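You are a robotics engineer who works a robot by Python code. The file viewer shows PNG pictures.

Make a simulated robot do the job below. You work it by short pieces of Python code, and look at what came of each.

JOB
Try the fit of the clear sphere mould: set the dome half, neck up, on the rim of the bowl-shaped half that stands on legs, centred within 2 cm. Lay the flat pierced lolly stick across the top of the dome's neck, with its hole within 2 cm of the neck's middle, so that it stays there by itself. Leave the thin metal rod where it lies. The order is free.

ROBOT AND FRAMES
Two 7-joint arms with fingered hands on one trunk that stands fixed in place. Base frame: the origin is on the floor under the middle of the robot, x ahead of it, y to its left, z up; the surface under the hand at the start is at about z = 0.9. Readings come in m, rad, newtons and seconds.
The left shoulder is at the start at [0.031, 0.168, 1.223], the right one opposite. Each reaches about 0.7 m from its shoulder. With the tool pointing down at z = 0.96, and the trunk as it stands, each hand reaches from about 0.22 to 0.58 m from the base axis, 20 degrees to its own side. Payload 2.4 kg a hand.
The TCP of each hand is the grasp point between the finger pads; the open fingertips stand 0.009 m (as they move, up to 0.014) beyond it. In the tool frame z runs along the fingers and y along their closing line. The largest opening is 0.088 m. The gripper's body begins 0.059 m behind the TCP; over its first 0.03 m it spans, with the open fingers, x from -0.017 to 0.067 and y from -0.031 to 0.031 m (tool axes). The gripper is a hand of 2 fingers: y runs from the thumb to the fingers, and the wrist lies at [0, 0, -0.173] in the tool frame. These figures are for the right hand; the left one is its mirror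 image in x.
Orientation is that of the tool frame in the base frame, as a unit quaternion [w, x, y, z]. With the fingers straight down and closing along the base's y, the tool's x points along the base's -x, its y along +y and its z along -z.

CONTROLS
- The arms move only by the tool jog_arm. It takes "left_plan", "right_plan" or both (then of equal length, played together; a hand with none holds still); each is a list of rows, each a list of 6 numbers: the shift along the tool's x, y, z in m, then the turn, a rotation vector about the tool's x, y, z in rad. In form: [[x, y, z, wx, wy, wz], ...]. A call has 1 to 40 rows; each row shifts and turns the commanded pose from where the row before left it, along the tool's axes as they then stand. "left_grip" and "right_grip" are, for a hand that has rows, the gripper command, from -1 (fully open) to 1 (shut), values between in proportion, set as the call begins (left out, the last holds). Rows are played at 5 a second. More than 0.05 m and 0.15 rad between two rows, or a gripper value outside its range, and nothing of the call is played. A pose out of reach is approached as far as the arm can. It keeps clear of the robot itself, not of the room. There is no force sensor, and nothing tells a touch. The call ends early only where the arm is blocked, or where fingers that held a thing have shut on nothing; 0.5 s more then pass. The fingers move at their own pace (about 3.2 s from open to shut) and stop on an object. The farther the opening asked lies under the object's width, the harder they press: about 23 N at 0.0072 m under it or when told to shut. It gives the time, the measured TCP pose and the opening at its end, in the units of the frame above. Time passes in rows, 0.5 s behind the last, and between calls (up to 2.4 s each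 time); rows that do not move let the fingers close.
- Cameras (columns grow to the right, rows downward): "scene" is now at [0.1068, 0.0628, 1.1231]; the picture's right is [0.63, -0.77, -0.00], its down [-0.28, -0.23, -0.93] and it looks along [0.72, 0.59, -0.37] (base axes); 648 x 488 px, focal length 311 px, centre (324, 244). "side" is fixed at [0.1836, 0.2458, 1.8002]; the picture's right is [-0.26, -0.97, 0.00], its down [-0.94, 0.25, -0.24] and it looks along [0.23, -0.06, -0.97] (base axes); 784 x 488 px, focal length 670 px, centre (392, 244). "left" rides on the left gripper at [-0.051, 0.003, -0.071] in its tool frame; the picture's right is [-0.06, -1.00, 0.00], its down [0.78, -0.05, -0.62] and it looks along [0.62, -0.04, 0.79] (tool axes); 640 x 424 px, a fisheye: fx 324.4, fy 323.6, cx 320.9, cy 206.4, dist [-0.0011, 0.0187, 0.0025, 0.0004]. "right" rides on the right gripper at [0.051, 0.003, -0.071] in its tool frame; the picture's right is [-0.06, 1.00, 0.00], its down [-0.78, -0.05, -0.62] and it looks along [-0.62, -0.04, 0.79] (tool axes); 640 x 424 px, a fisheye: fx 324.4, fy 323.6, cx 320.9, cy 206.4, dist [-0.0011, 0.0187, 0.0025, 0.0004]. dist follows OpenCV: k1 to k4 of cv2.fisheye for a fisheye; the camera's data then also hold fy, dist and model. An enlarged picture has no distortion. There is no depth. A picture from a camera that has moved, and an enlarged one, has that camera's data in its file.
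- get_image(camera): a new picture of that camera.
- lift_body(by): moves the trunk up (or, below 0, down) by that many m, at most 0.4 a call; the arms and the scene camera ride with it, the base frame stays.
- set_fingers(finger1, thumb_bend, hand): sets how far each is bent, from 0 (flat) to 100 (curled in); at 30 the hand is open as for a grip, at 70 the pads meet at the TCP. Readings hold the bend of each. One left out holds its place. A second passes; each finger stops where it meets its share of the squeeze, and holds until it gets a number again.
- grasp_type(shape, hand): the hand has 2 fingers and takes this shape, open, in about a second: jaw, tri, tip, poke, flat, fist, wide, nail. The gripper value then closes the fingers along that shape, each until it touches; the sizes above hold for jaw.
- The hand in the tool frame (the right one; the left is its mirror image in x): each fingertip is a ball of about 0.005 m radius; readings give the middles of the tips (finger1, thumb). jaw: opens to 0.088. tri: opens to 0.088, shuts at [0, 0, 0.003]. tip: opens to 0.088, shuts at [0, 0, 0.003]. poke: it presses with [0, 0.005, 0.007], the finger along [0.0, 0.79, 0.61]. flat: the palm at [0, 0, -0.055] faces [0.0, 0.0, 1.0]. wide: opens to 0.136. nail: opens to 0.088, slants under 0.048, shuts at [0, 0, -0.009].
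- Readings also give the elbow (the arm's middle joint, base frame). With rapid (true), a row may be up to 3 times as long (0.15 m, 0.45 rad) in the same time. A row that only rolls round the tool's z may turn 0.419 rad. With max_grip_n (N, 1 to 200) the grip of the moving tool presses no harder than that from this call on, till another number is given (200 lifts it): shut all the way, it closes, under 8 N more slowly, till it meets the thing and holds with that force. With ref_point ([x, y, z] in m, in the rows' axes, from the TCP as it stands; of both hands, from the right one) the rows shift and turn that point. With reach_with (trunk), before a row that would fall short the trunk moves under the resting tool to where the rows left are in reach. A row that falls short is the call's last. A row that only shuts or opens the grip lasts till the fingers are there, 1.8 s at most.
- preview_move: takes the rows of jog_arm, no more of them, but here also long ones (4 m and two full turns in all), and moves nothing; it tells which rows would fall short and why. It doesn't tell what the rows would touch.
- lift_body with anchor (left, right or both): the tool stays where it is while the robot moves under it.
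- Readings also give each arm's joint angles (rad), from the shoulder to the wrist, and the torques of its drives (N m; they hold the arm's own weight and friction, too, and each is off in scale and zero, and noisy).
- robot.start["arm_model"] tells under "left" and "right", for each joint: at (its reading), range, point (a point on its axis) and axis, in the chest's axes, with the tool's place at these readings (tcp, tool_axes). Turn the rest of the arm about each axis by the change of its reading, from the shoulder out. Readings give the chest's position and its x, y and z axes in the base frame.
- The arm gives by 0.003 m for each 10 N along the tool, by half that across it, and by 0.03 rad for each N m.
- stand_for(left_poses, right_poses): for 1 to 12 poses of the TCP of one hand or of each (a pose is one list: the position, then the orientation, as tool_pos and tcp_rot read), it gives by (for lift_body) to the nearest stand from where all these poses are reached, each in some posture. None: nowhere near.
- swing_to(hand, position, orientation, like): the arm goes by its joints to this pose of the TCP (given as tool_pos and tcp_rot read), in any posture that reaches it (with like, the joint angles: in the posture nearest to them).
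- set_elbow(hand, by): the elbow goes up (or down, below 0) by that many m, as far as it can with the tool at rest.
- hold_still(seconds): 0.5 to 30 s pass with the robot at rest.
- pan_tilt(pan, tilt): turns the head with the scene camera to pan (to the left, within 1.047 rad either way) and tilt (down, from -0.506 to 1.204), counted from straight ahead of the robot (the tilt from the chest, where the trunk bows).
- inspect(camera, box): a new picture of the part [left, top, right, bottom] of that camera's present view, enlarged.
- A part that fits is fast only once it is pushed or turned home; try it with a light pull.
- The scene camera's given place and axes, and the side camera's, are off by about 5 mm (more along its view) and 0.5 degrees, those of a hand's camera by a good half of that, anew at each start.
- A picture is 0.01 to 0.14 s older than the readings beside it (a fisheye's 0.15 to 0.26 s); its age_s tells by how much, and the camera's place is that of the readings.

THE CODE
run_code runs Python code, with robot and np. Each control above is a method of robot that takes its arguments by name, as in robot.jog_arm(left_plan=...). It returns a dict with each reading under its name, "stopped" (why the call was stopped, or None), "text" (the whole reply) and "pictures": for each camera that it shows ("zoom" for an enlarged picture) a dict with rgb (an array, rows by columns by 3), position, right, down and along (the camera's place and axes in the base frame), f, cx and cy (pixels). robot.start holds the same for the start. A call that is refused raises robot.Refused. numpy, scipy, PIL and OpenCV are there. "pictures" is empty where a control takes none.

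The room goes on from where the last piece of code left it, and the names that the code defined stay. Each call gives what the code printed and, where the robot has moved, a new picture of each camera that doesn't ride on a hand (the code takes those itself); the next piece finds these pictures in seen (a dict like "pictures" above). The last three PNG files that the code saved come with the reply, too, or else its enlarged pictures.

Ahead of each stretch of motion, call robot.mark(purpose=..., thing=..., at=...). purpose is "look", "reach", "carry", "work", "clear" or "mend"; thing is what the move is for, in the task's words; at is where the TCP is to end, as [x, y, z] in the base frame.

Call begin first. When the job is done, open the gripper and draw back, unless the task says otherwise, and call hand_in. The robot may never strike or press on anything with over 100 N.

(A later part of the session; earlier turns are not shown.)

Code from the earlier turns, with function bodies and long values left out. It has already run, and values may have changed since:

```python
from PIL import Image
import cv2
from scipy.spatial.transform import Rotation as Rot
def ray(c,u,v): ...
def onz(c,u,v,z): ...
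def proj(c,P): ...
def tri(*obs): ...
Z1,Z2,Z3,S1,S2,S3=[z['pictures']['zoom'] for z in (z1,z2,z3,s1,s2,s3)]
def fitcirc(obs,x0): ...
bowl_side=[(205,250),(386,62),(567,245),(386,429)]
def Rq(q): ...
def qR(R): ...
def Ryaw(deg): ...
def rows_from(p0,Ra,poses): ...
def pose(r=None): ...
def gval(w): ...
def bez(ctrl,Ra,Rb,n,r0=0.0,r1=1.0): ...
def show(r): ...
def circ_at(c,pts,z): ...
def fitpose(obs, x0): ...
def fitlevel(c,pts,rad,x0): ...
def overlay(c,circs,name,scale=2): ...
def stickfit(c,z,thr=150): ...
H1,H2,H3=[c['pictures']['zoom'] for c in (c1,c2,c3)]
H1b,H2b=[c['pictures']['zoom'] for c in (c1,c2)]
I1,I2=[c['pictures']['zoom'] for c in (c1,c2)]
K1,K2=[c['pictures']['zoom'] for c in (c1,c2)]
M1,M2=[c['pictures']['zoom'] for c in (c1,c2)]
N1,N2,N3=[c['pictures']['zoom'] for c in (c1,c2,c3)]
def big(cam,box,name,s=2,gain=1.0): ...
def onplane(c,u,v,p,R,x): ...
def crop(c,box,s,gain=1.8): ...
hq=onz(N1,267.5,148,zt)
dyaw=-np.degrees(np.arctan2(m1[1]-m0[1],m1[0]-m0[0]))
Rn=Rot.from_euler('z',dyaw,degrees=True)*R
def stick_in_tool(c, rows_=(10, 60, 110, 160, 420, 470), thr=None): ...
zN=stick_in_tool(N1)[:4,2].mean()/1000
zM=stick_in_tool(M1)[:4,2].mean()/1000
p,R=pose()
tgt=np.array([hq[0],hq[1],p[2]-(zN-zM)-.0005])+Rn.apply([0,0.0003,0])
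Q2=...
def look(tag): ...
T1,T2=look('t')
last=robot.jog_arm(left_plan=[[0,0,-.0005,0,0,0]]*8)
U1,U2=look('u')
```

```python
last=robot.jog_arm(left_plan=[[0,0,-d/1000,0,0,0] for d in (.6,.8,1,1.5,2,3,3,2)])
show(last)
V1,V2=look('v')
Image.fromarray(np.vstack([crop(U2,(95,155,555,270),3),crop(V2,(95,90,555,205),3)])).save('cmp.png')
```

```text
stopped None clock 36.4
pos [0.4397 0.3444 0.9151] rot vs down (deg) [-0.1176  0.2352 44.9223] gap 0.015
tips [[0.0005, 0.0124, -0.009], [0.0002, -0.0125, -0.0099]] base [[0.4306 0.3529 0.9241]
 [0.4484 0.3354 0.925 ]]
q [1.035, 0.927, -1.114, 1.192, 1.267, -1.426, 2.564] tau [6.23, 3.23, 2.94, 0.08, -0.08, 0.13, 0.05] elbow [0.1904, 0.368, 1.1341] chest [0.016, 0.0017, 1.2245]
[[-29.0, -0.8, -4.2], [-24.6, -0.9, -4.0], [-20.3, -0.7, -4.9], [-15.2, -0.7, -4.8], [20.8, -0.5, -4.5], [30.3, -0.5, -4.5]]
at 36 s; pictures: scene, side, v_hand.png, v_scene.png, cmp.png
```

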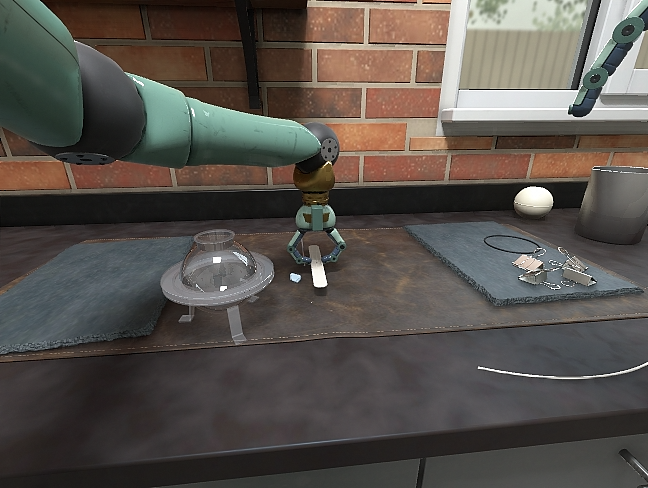

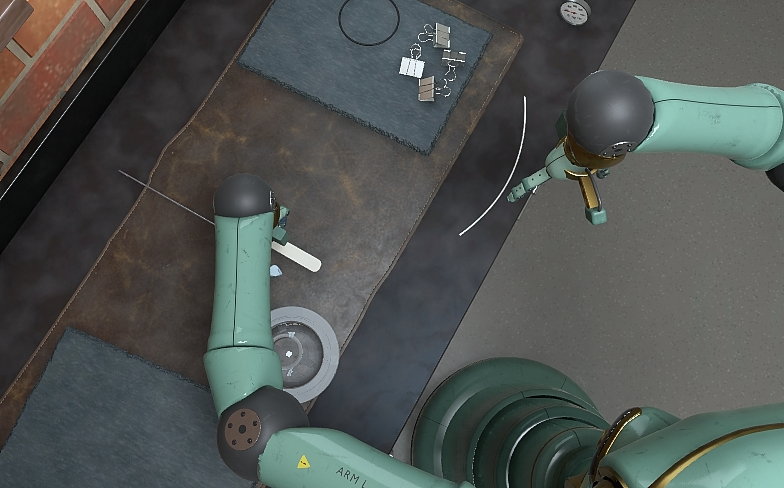

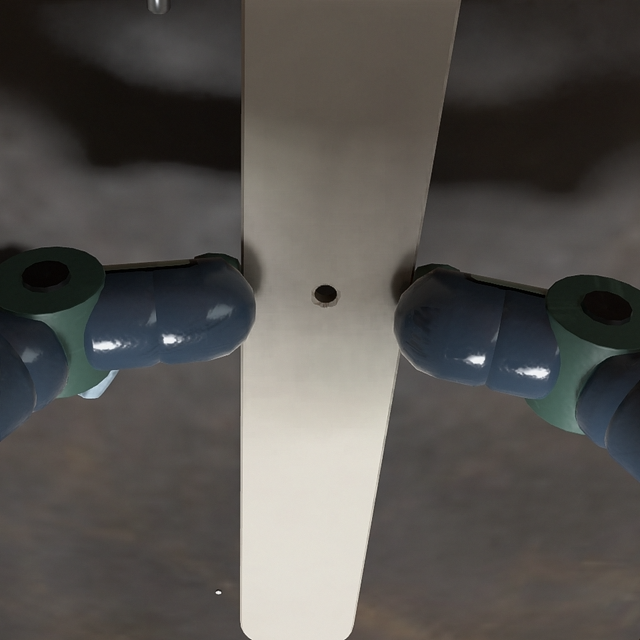

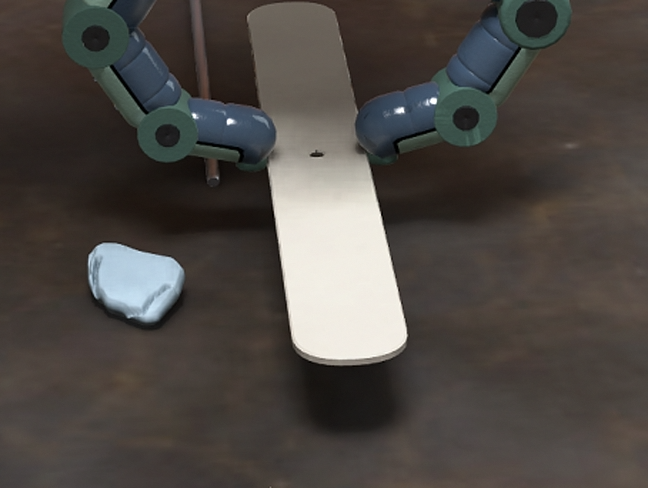

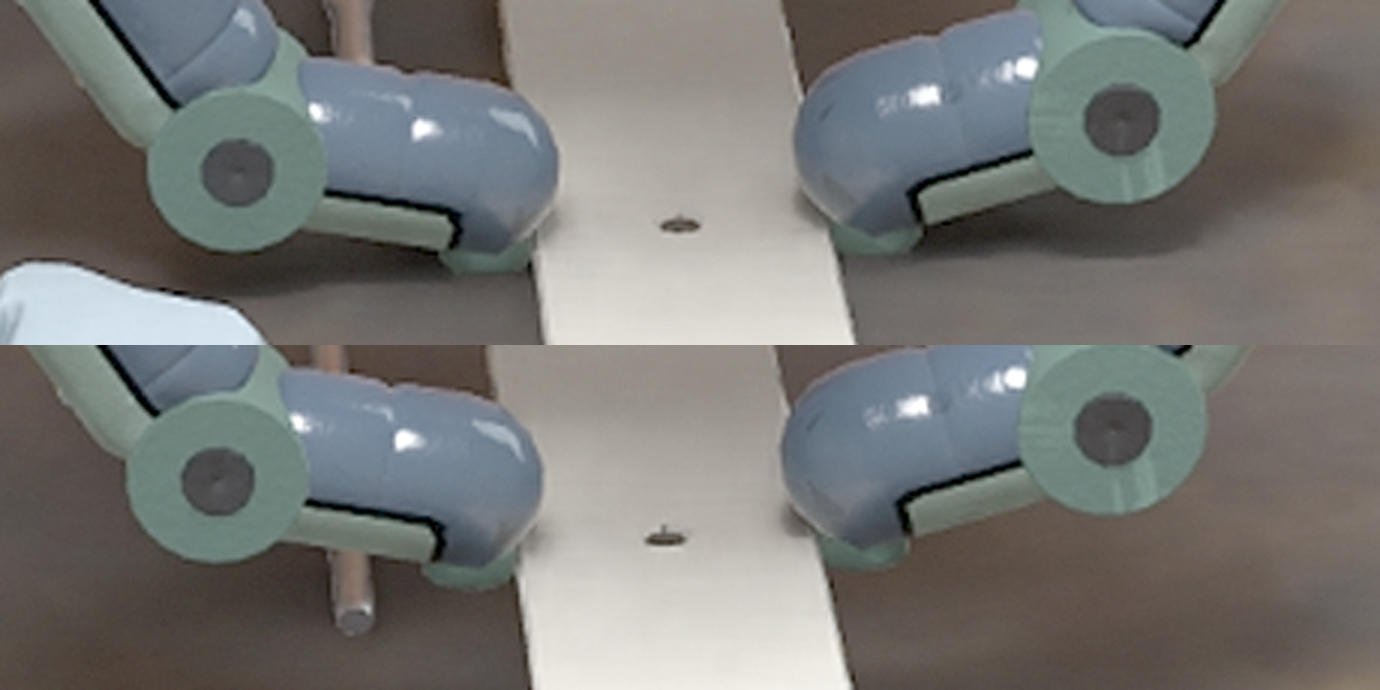

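```python
p,R=pose()
hole_t=R.inv().apply(onz(V1,325.5,296,p[2]+.0044)-p);print('hole in tool',hole_t)
tgt=np.array([.2795,.3505,1.019])-R.apply([hole_t[0],hole_t[1],0])
poses=bez([p,p+[0,0,.11],[.40,.346,1.05],[tgt[0],tgt[1],1.065],tgt],R,R,24)
for q,_ in poses: print(q,round(float(np.hypot(q[0]-.28,q[1]-.35)),3))
rows=rows_from(p,R,poses)
pv=robot.preview_move(left_plan=rows);print(pv['text'])
if 'every row is in reach' in pv['text']:
    robot.mark(purpose='carry',thing='lolly stick',at=[float(tgt[0]),float(tgt[1]),1.005])
    last=robot.jog_arm(left_plan=rows)
    show(last)
    c1=robot.inspect(camera='left',box=[200,110,440,320])
    c2=robot.inspect(camera='scene',box=[170,190,260,265])
    c3=robot.inspect(camera='side',box=[215,280,360,420])
    W1,W2,W3=[c['pictures']['zoom'] for c in (c1,c2,c3)]
```

```text
hole in tool [-0.0008  0.0009 -0.0044]
[0.4397 0.3444 0.9164] 0.16
[0.4397 0.3444 0.9202] 0.16
[0.4395 0.3444 0.9262] 0.16
[0.4392 0.3444 0.9342] 0.159
[0.4384 0.3444 0.944 ] 0.159
[0.437  0.3445 0.9553] 0.157
[0.4346 0.3446 0.9678] 0.155
[0.4307 0.3447 0.9811] 0.151
[0.4248 0.3449 0.9946] 0.145
[0.4164 0.3452 1.0075] 0.136
[0.4055 0.3456 1.019 ] 0.126
[0.3926 0.346  1.0285] 0.113
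[0.3782 0.3464 1.0358] 0.098
[0.3633 0.3469 1.0409] 0.083
[0.3482 0.3473 1.0442] 0.068
[0.3335 0.3478 1.0457] 0.054
[0.3197 0.3482 1.0455] 0.04
[0.3071 0.3485 1.0438] 0.027
[0.2963 0.3488 1.0404] 0.016
[0.2878 0.3491 1.0355] 0.008
[0.2825 0.3492 1.0296] 0.003
[0.2802 0.3493 1.024 ] 0.001
[0.2796 0.3493 1.0203] 0.001
[0.2796 0.3493 1.019 ] 0.001
every row is in reach
left fingertips at the last pose, as now bent (base frame): [[0.271, 0.358, 1.027], [0.289, 0.34, 1.028]]
stopped None clock 41.5
pos [0.2798 0.3497 1.0177] rot vs down (deg) [-0.1176  0.3528 44.9222] gap 0.015
tips [[0.0005, 0.0124, -0.009], [0.0002, -0.0125, -0.0099]] base [[0.2707 0.3582 1.0267]
 [0.2885 0.3407 1.0276]]
q [0.929, 1.63, -1.03, 2.105, 1.532, -1.428, 2.841] tau [2.2, 6.24, 3.36, 0.13, -0.07, 0.1, 0.07] elbow [0.046, 0.438, 1.2304] chest [0.0159, 0.0016, 1.2242]
at 41 s; pictures: scene, side, 118_zoom.png, 119_zoom.png, 120_zoom.png
```

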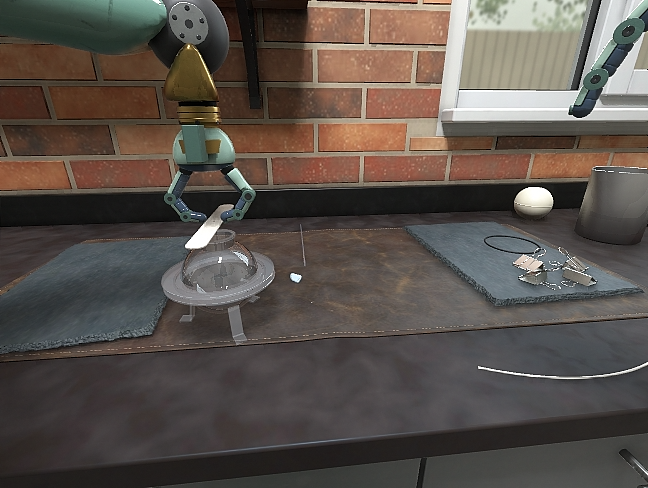

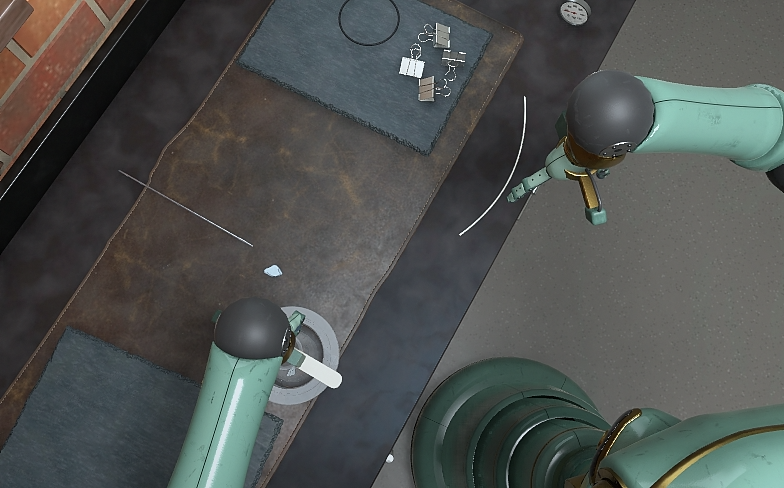

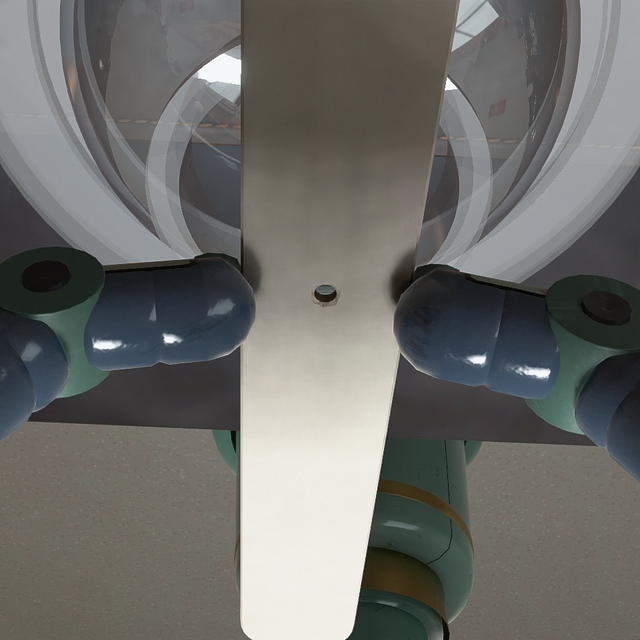

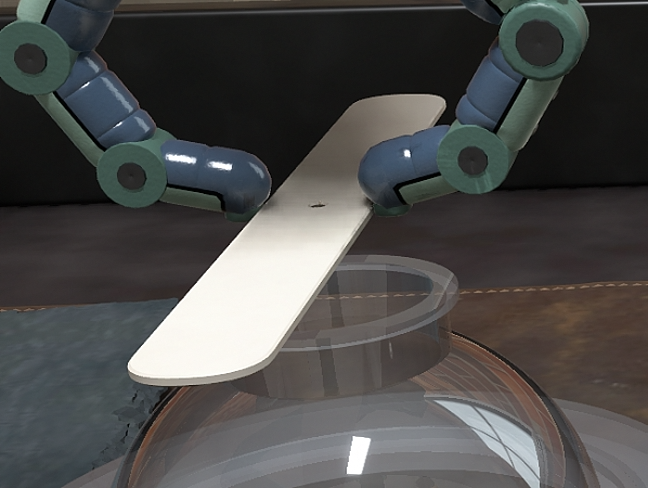

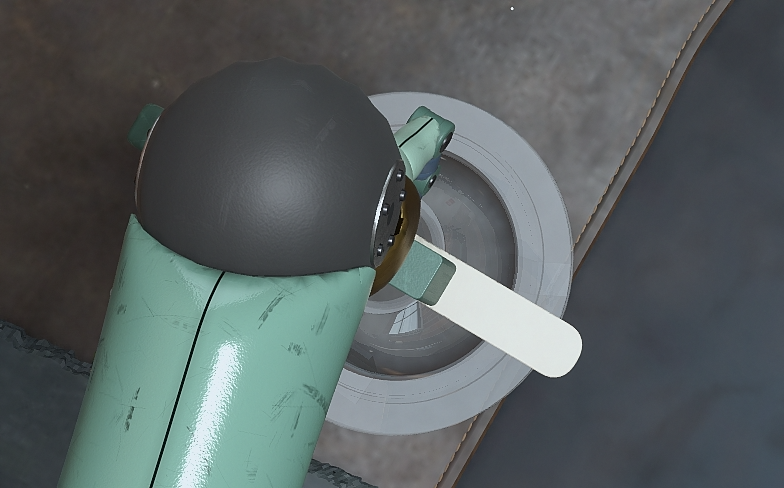

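```python
p,R=pose()
lip=[(146,180),(160,118),(200,70),(238,48),(160,240),(492,180),(480,122),(450,77),(478,238)]
nc,err=fitlevel(W1,lip,.0209,[.279,.35,1.007]);print('neck',nc,err,R.inv().apply(nc-p))
inn=[(181,190),(195,131),(238,88),(198,250),(458,185),(445,136),(436,255)]
print('inner',fitlevel(W1,inn,.0168,[.279,.35,1.007]))
hw=onz(W1,325.5,296,p[2]+.0044);print('hole',hw)
print('hole tri',tri((W1,325.5,296),(W2,317,205)))
print('neck tri',fitcirc([(W1,lip),(W2,[(458,281),(380,256),(300,341),(420,316)])],[.279,.35,1.007,.021]))
print('near end tri',tri((W3,577,361),(W2,185,377)),'far end',onz(W2,410,95,1.024))
```

```text
neck [0.2806 0.3502 1.0055] 0.00025700842314164626 [-0.001  -0.0002  0.0122]
inner (array([0.2807, 0.3504, 1.0062]), np.float64(0.00023846477213190082))
hole [0.2799 0.3484 1.0221]
hole tri (array([0.2791, 0.3512, 1.0249]), [0.0024813810081661274, 0.002481381008166127])
neck tri (array([0.2817, 0.3517, 1.0082, 0.02  ]), np.float64(0.0022909125827156487))
near end tri (array([0.2244, 0.2955, 1.0268]), [0.002008117085039322, 0.0020081170850392324]) far end [0.332  0.4064 1.024 ]
at 41 s; pictures: none, as the robot has not moved
```

```python
p,R=pose()
tgt=p+[.0007,.001,-.0143]
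poses=bez([p,[tgt[0],tgt[1],p[2]-.006],tgt],R,R,6)
robot.mark(purpose='carry',thing='lolly stick',at=tgt.tolist())
last=robot.jog_arm(left_plan=rows_from(p,R,poses))
show(last)
c1=robot.inspect(camera='left',box=[200,110,440,320])
c2=robot.inspect(camera='scene',box=[175,205,255,270])
X1,X2=[c['pictures']['zoom'] for c in (c1,c2)]
```

```text
stopped None clock 42.9
pos [0.2787 0.3494 1.0049] rot vs down (deg) [ 0.      0.3528 44.9222] gap 0.0151
tips [[0.0005, 0.0124, -0.009], [0.0002, -0.0125, -0.0099]] base [[0.2696 0.3578 1.0139]
 [0.2874 0.3404 1.0148]]
q [0.902, 1.618, -1.054, 2.089, 1.501, -1.388, 2.841] tau [2.22, 5.43, 2.64, -0.37, -0.09, 0.03, 0.01] elbow [0.0456, 0.4397, 1.2278] chest [0.0157, 0.0013, 1.2242]
at 43 s; pictures: scene, side, 123_zoom.png, 124_zoom.png
```

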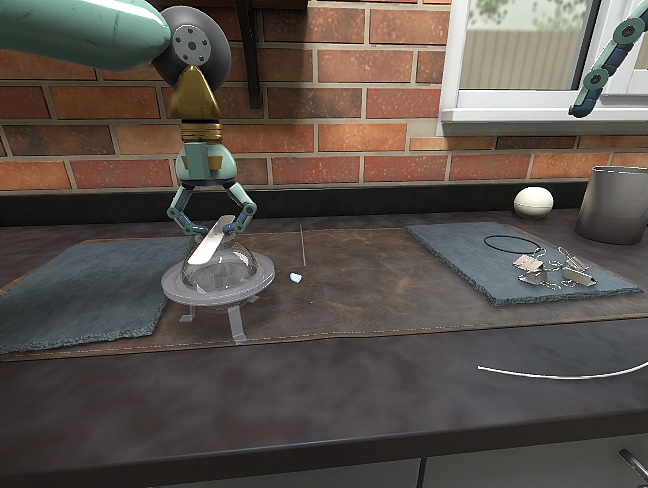

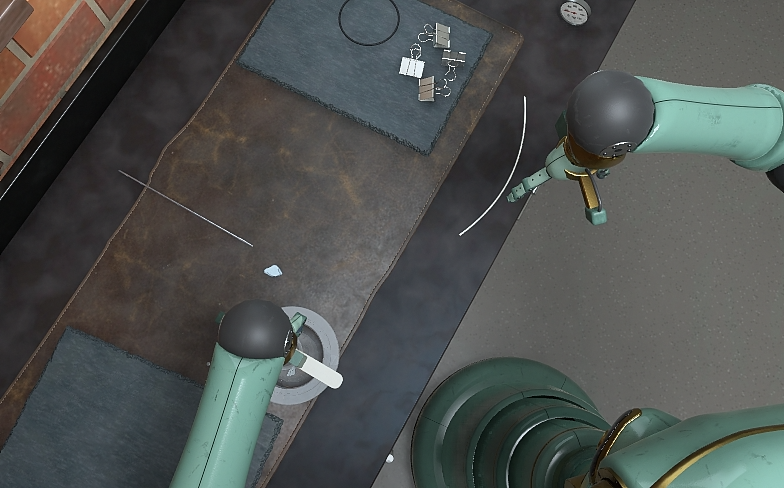

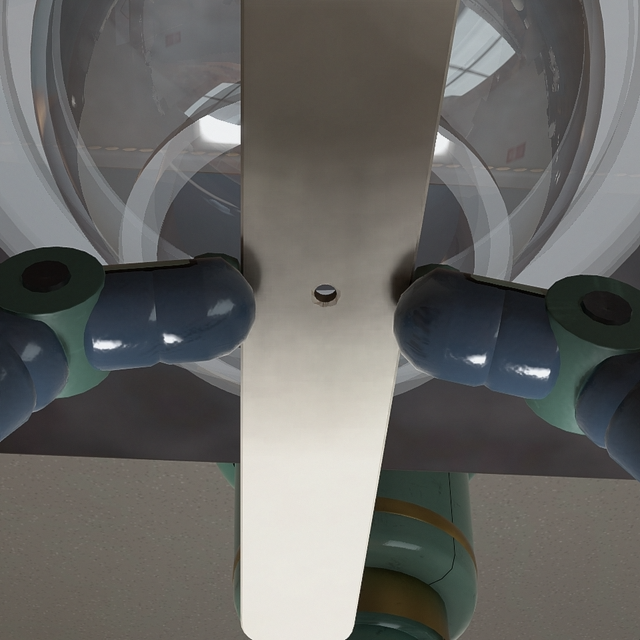

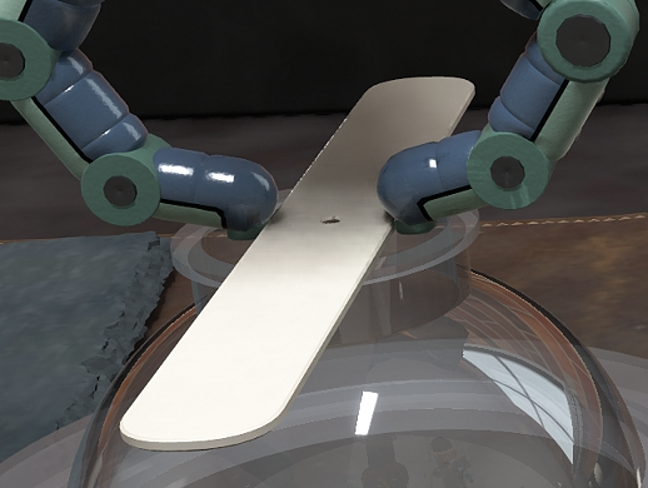

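```python
p,R=pose()
lip2=[(118,250),(130,192),(170,137),(238,101),(445,127),(490,172),(513,240),(400,394),(235,393)]
nc,err=fitlevel(X1,lip2,.0209,[.279,.35,1.007]);rel=R.inv().apply(nc-p);print('neck',nc,err,rel,'gap under the stick',rel[2]+.0044-.0018)
if rel[2]+.0026<.0022:
    robot.mark(purpose='clear',thing='lolly stick',at=(p+[0,0,.002]).tolist())
    last=robot.jog_arm(left_plan=[[0,0,-.0007,0,0,0],[0,0,-.0008,0,0,0],[0,0,-.0005,0,0,0]],left_grip=gval(0.032))
    show(last)
    c1=robot.inspect(camera='left',box=[200,110,440,320])
    c2=robot.inspect(camera='scene',box=[175,205,255,270])
    Y1,Y2=[c['pictures']['zoom'] for c in (c1,c2)]
```

```text
neck [0.2814 0.3503 1.0068] 0.00012190982397856931 [-0.0025 -0.0012 -0.002 ] gap under the stick 0.0006466120516873644
stopped None clock 44.6
pos [0.2793 0.3505 1.005 ] rot vs down (deg) [-0.1176  0.2352 44.9223] gap 0.0325
tips [[0.0001, 0.0212, -0.0093], [-0.0002, -0.0228, -0.0084]] base [[0.2643 0.3655 1.0143]
 [0.2956 0.3345 1.0134]]
q [0.902, 1.621, -1.052, 2.093, 1.504, -1.388, 2.841] tau [2.38, 6.07, 3.1, 0.12, -0.05, 0.0, 0.11] elbow [0.0456, 0.4397, 1.2278] chest [0.0159, 0.0015, 1.2242]
at 45 s; pictures: scene, side, 127_zoom.png, 128_zoom.png
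```

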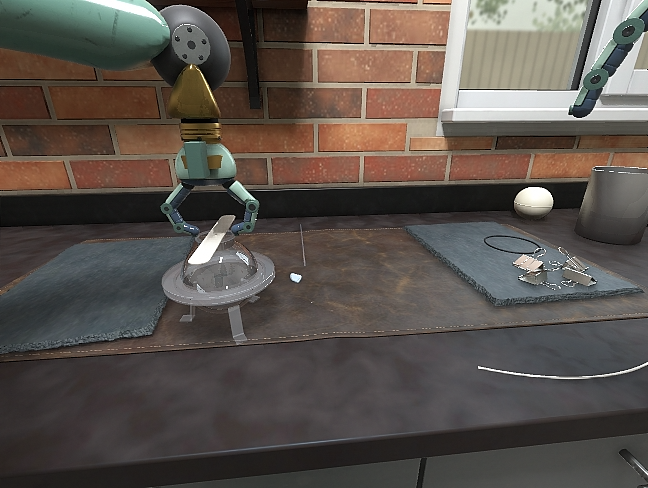

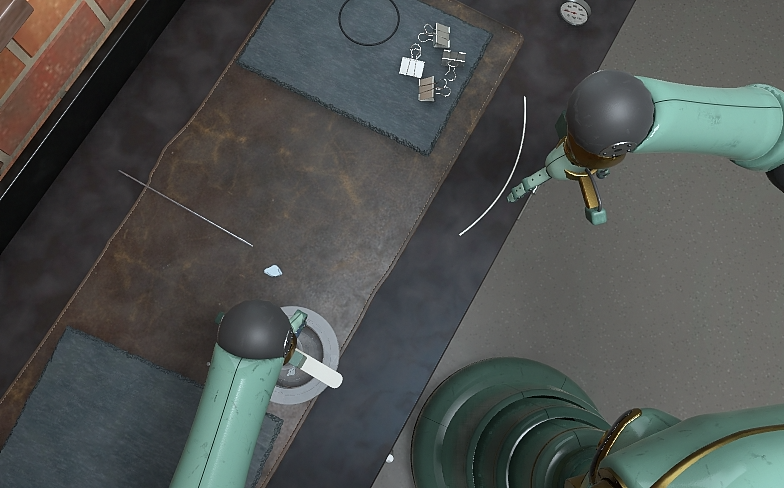

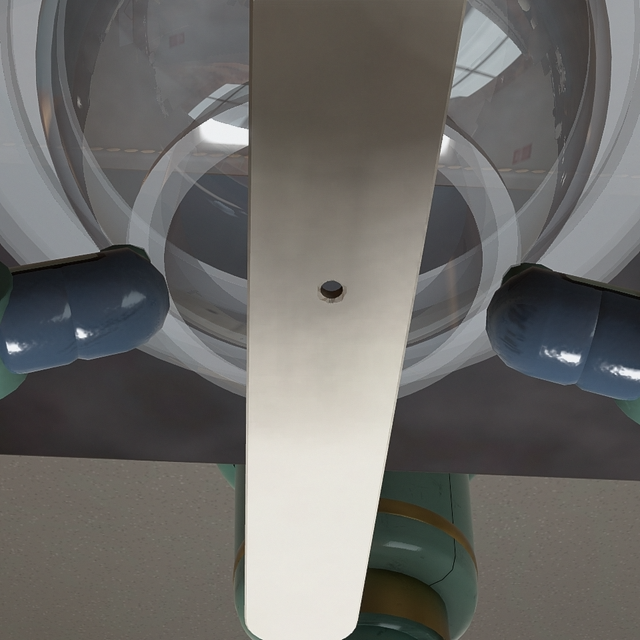

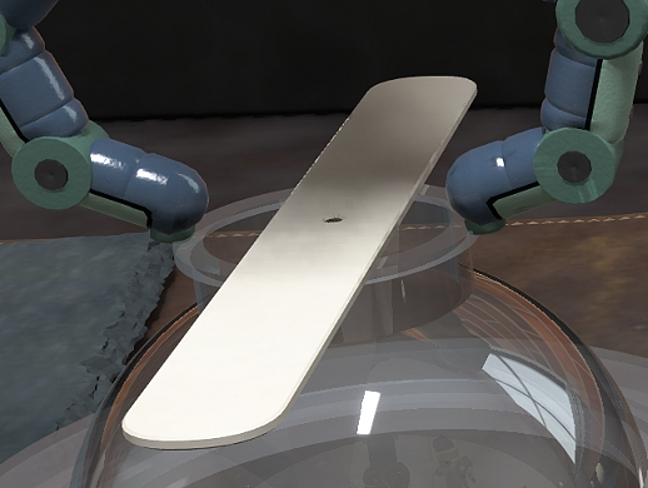

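```python
p,R=pose()
tgt=np.array([.315,.395,1.11])
poses=bez([p,p+[0,0,.06],p+[.005,.005,.09],tgt],R,R,10)
rows=rows_from(p,R,poses)
pv=robot.preview_move(left_plan=rows);print(pv['text'])
if 'every row is in reach' in pv['text']:
    robot.mark(purpose='clear',thing='lolly stick',at=tgt.tolist())
    last=robot.jog_arm(left_plan=rows,left_grip=-1)
    show(last)
    c1=robot.inspect(camera='side',box=[225,290,360,420])
    c2=robot.inspect(camera='scene',box=[145,205,295,355])
    c3=robot.inspect(camera='side',box=[105,150,345,295])
    FA,FB,FC=[c['pictures']['zoom'] for c in (c1,c2,c3)]
```

```text
every row is in reach
left fingertips at the last pose, as now bent (base frame): [[0.301, 0.409, 1.12], [0.332, 0.378, 1.119]]
stopped None clock 46.9
pos [0.3162 0.3939 1.1104] rot vs down (deg) [-0.1176  0.3528 44.9222] gap 0.0864
tips [[0.0006, 0.049, 0.0035], [0.0004, -0.05, 0.0026]] base [[0.2812 0.4282 1.1069]
 [0.3512 0.3582 1.1078]]
q [1.098, 1.497, -0.798, 1.806, 1.599, -1.829, 2.653] tau [3.57, 4.59, 3.44, 0.02, -0.08, 0.01, 0.08] elbow [0.0774, 0.4361, 1.2195] chest [0.0161, 0.0017, 1.2242]
at 47 s; pictures: scene, side, 132_zoom.png, 133_zoom.png, 134_zoom.png
```

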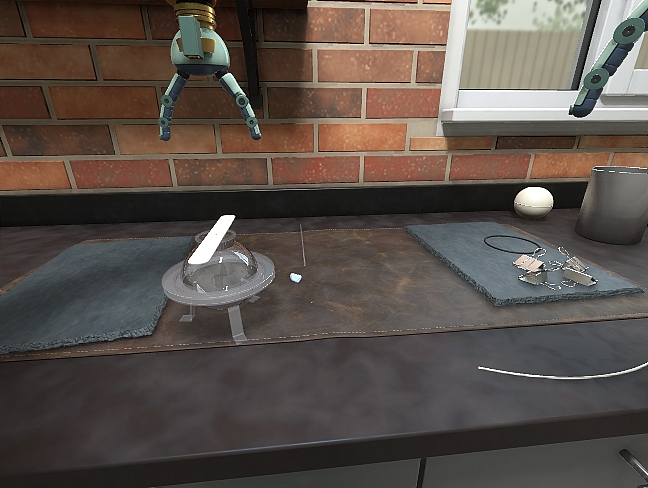

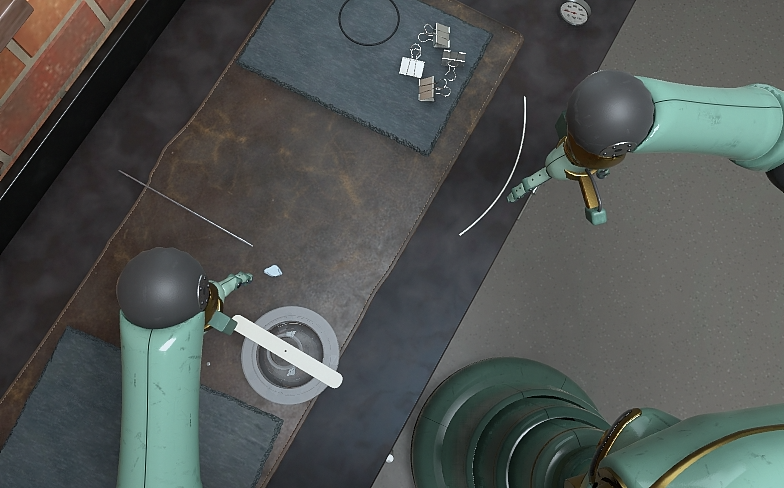

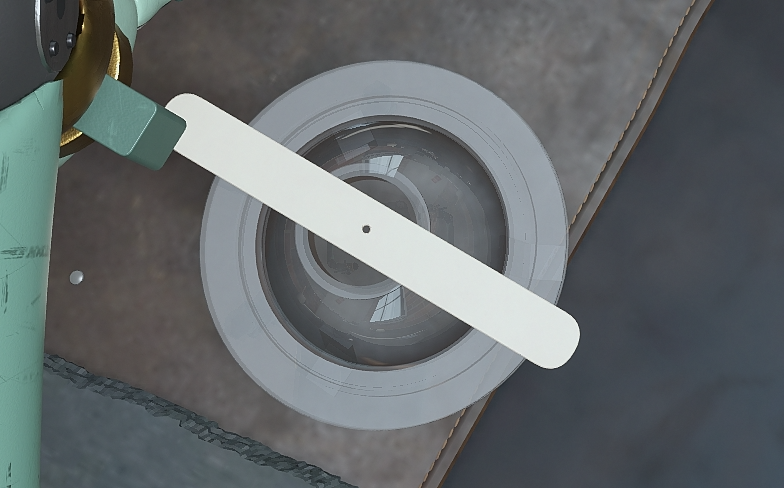

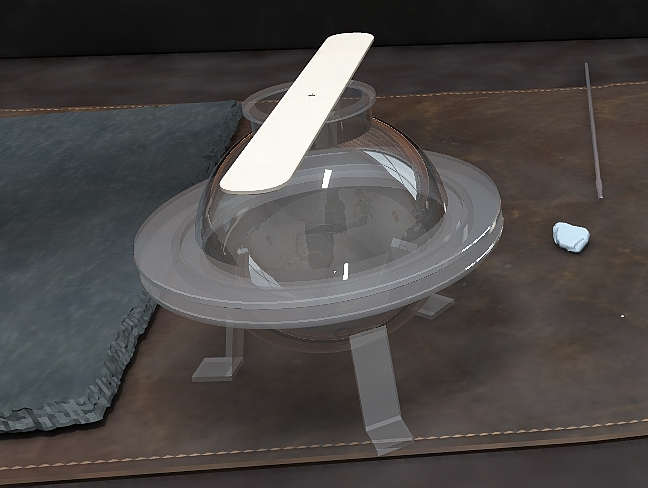

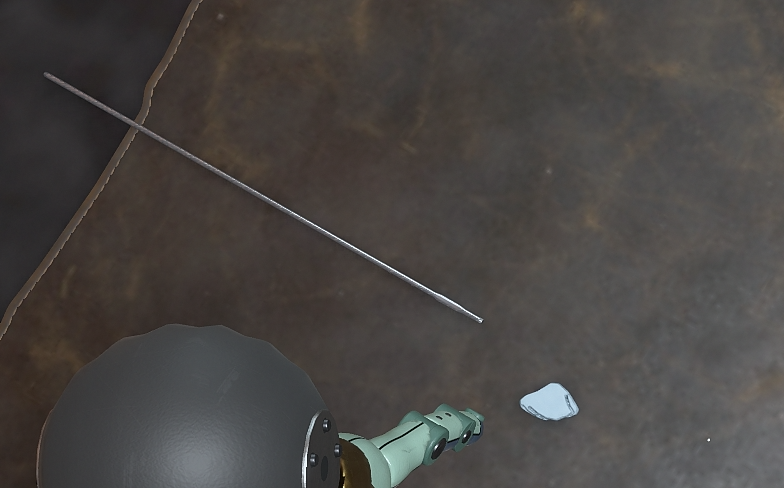

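```python
nk_,_=circ_at(FA,[(295,232),(363,164),(430,225),(362,299)],1.009)
ho=onz(FA,366.5,229.5,1.011)
dm,_=circ_at(FA,[(201,248),(385,60),(566,243),(384,429)],.966)
bw,_=circ_at(Z2,bowl_side,.960)
print('hole to neck mm',1000*np.hypot(*(ho[:2]-nk_[:2])),'dome to bowl mm',1000*np.hypot(*(dm[:2]-bw[:2])))
print('rod tip moved mm',1000*np.linalg.norm(onz(FC,481,321,.905)-onz(Z3,270,270.5,.905)))
```

```text
hole to neck mm 1.5566387064414258 dome to bowl mm 0.16064791992814634
rod tip moved mm 0.3535296435664013
at 47 s; pictures: none, as the robot has not moved
```

Request:
hand_in()

```text
Handed in.
```

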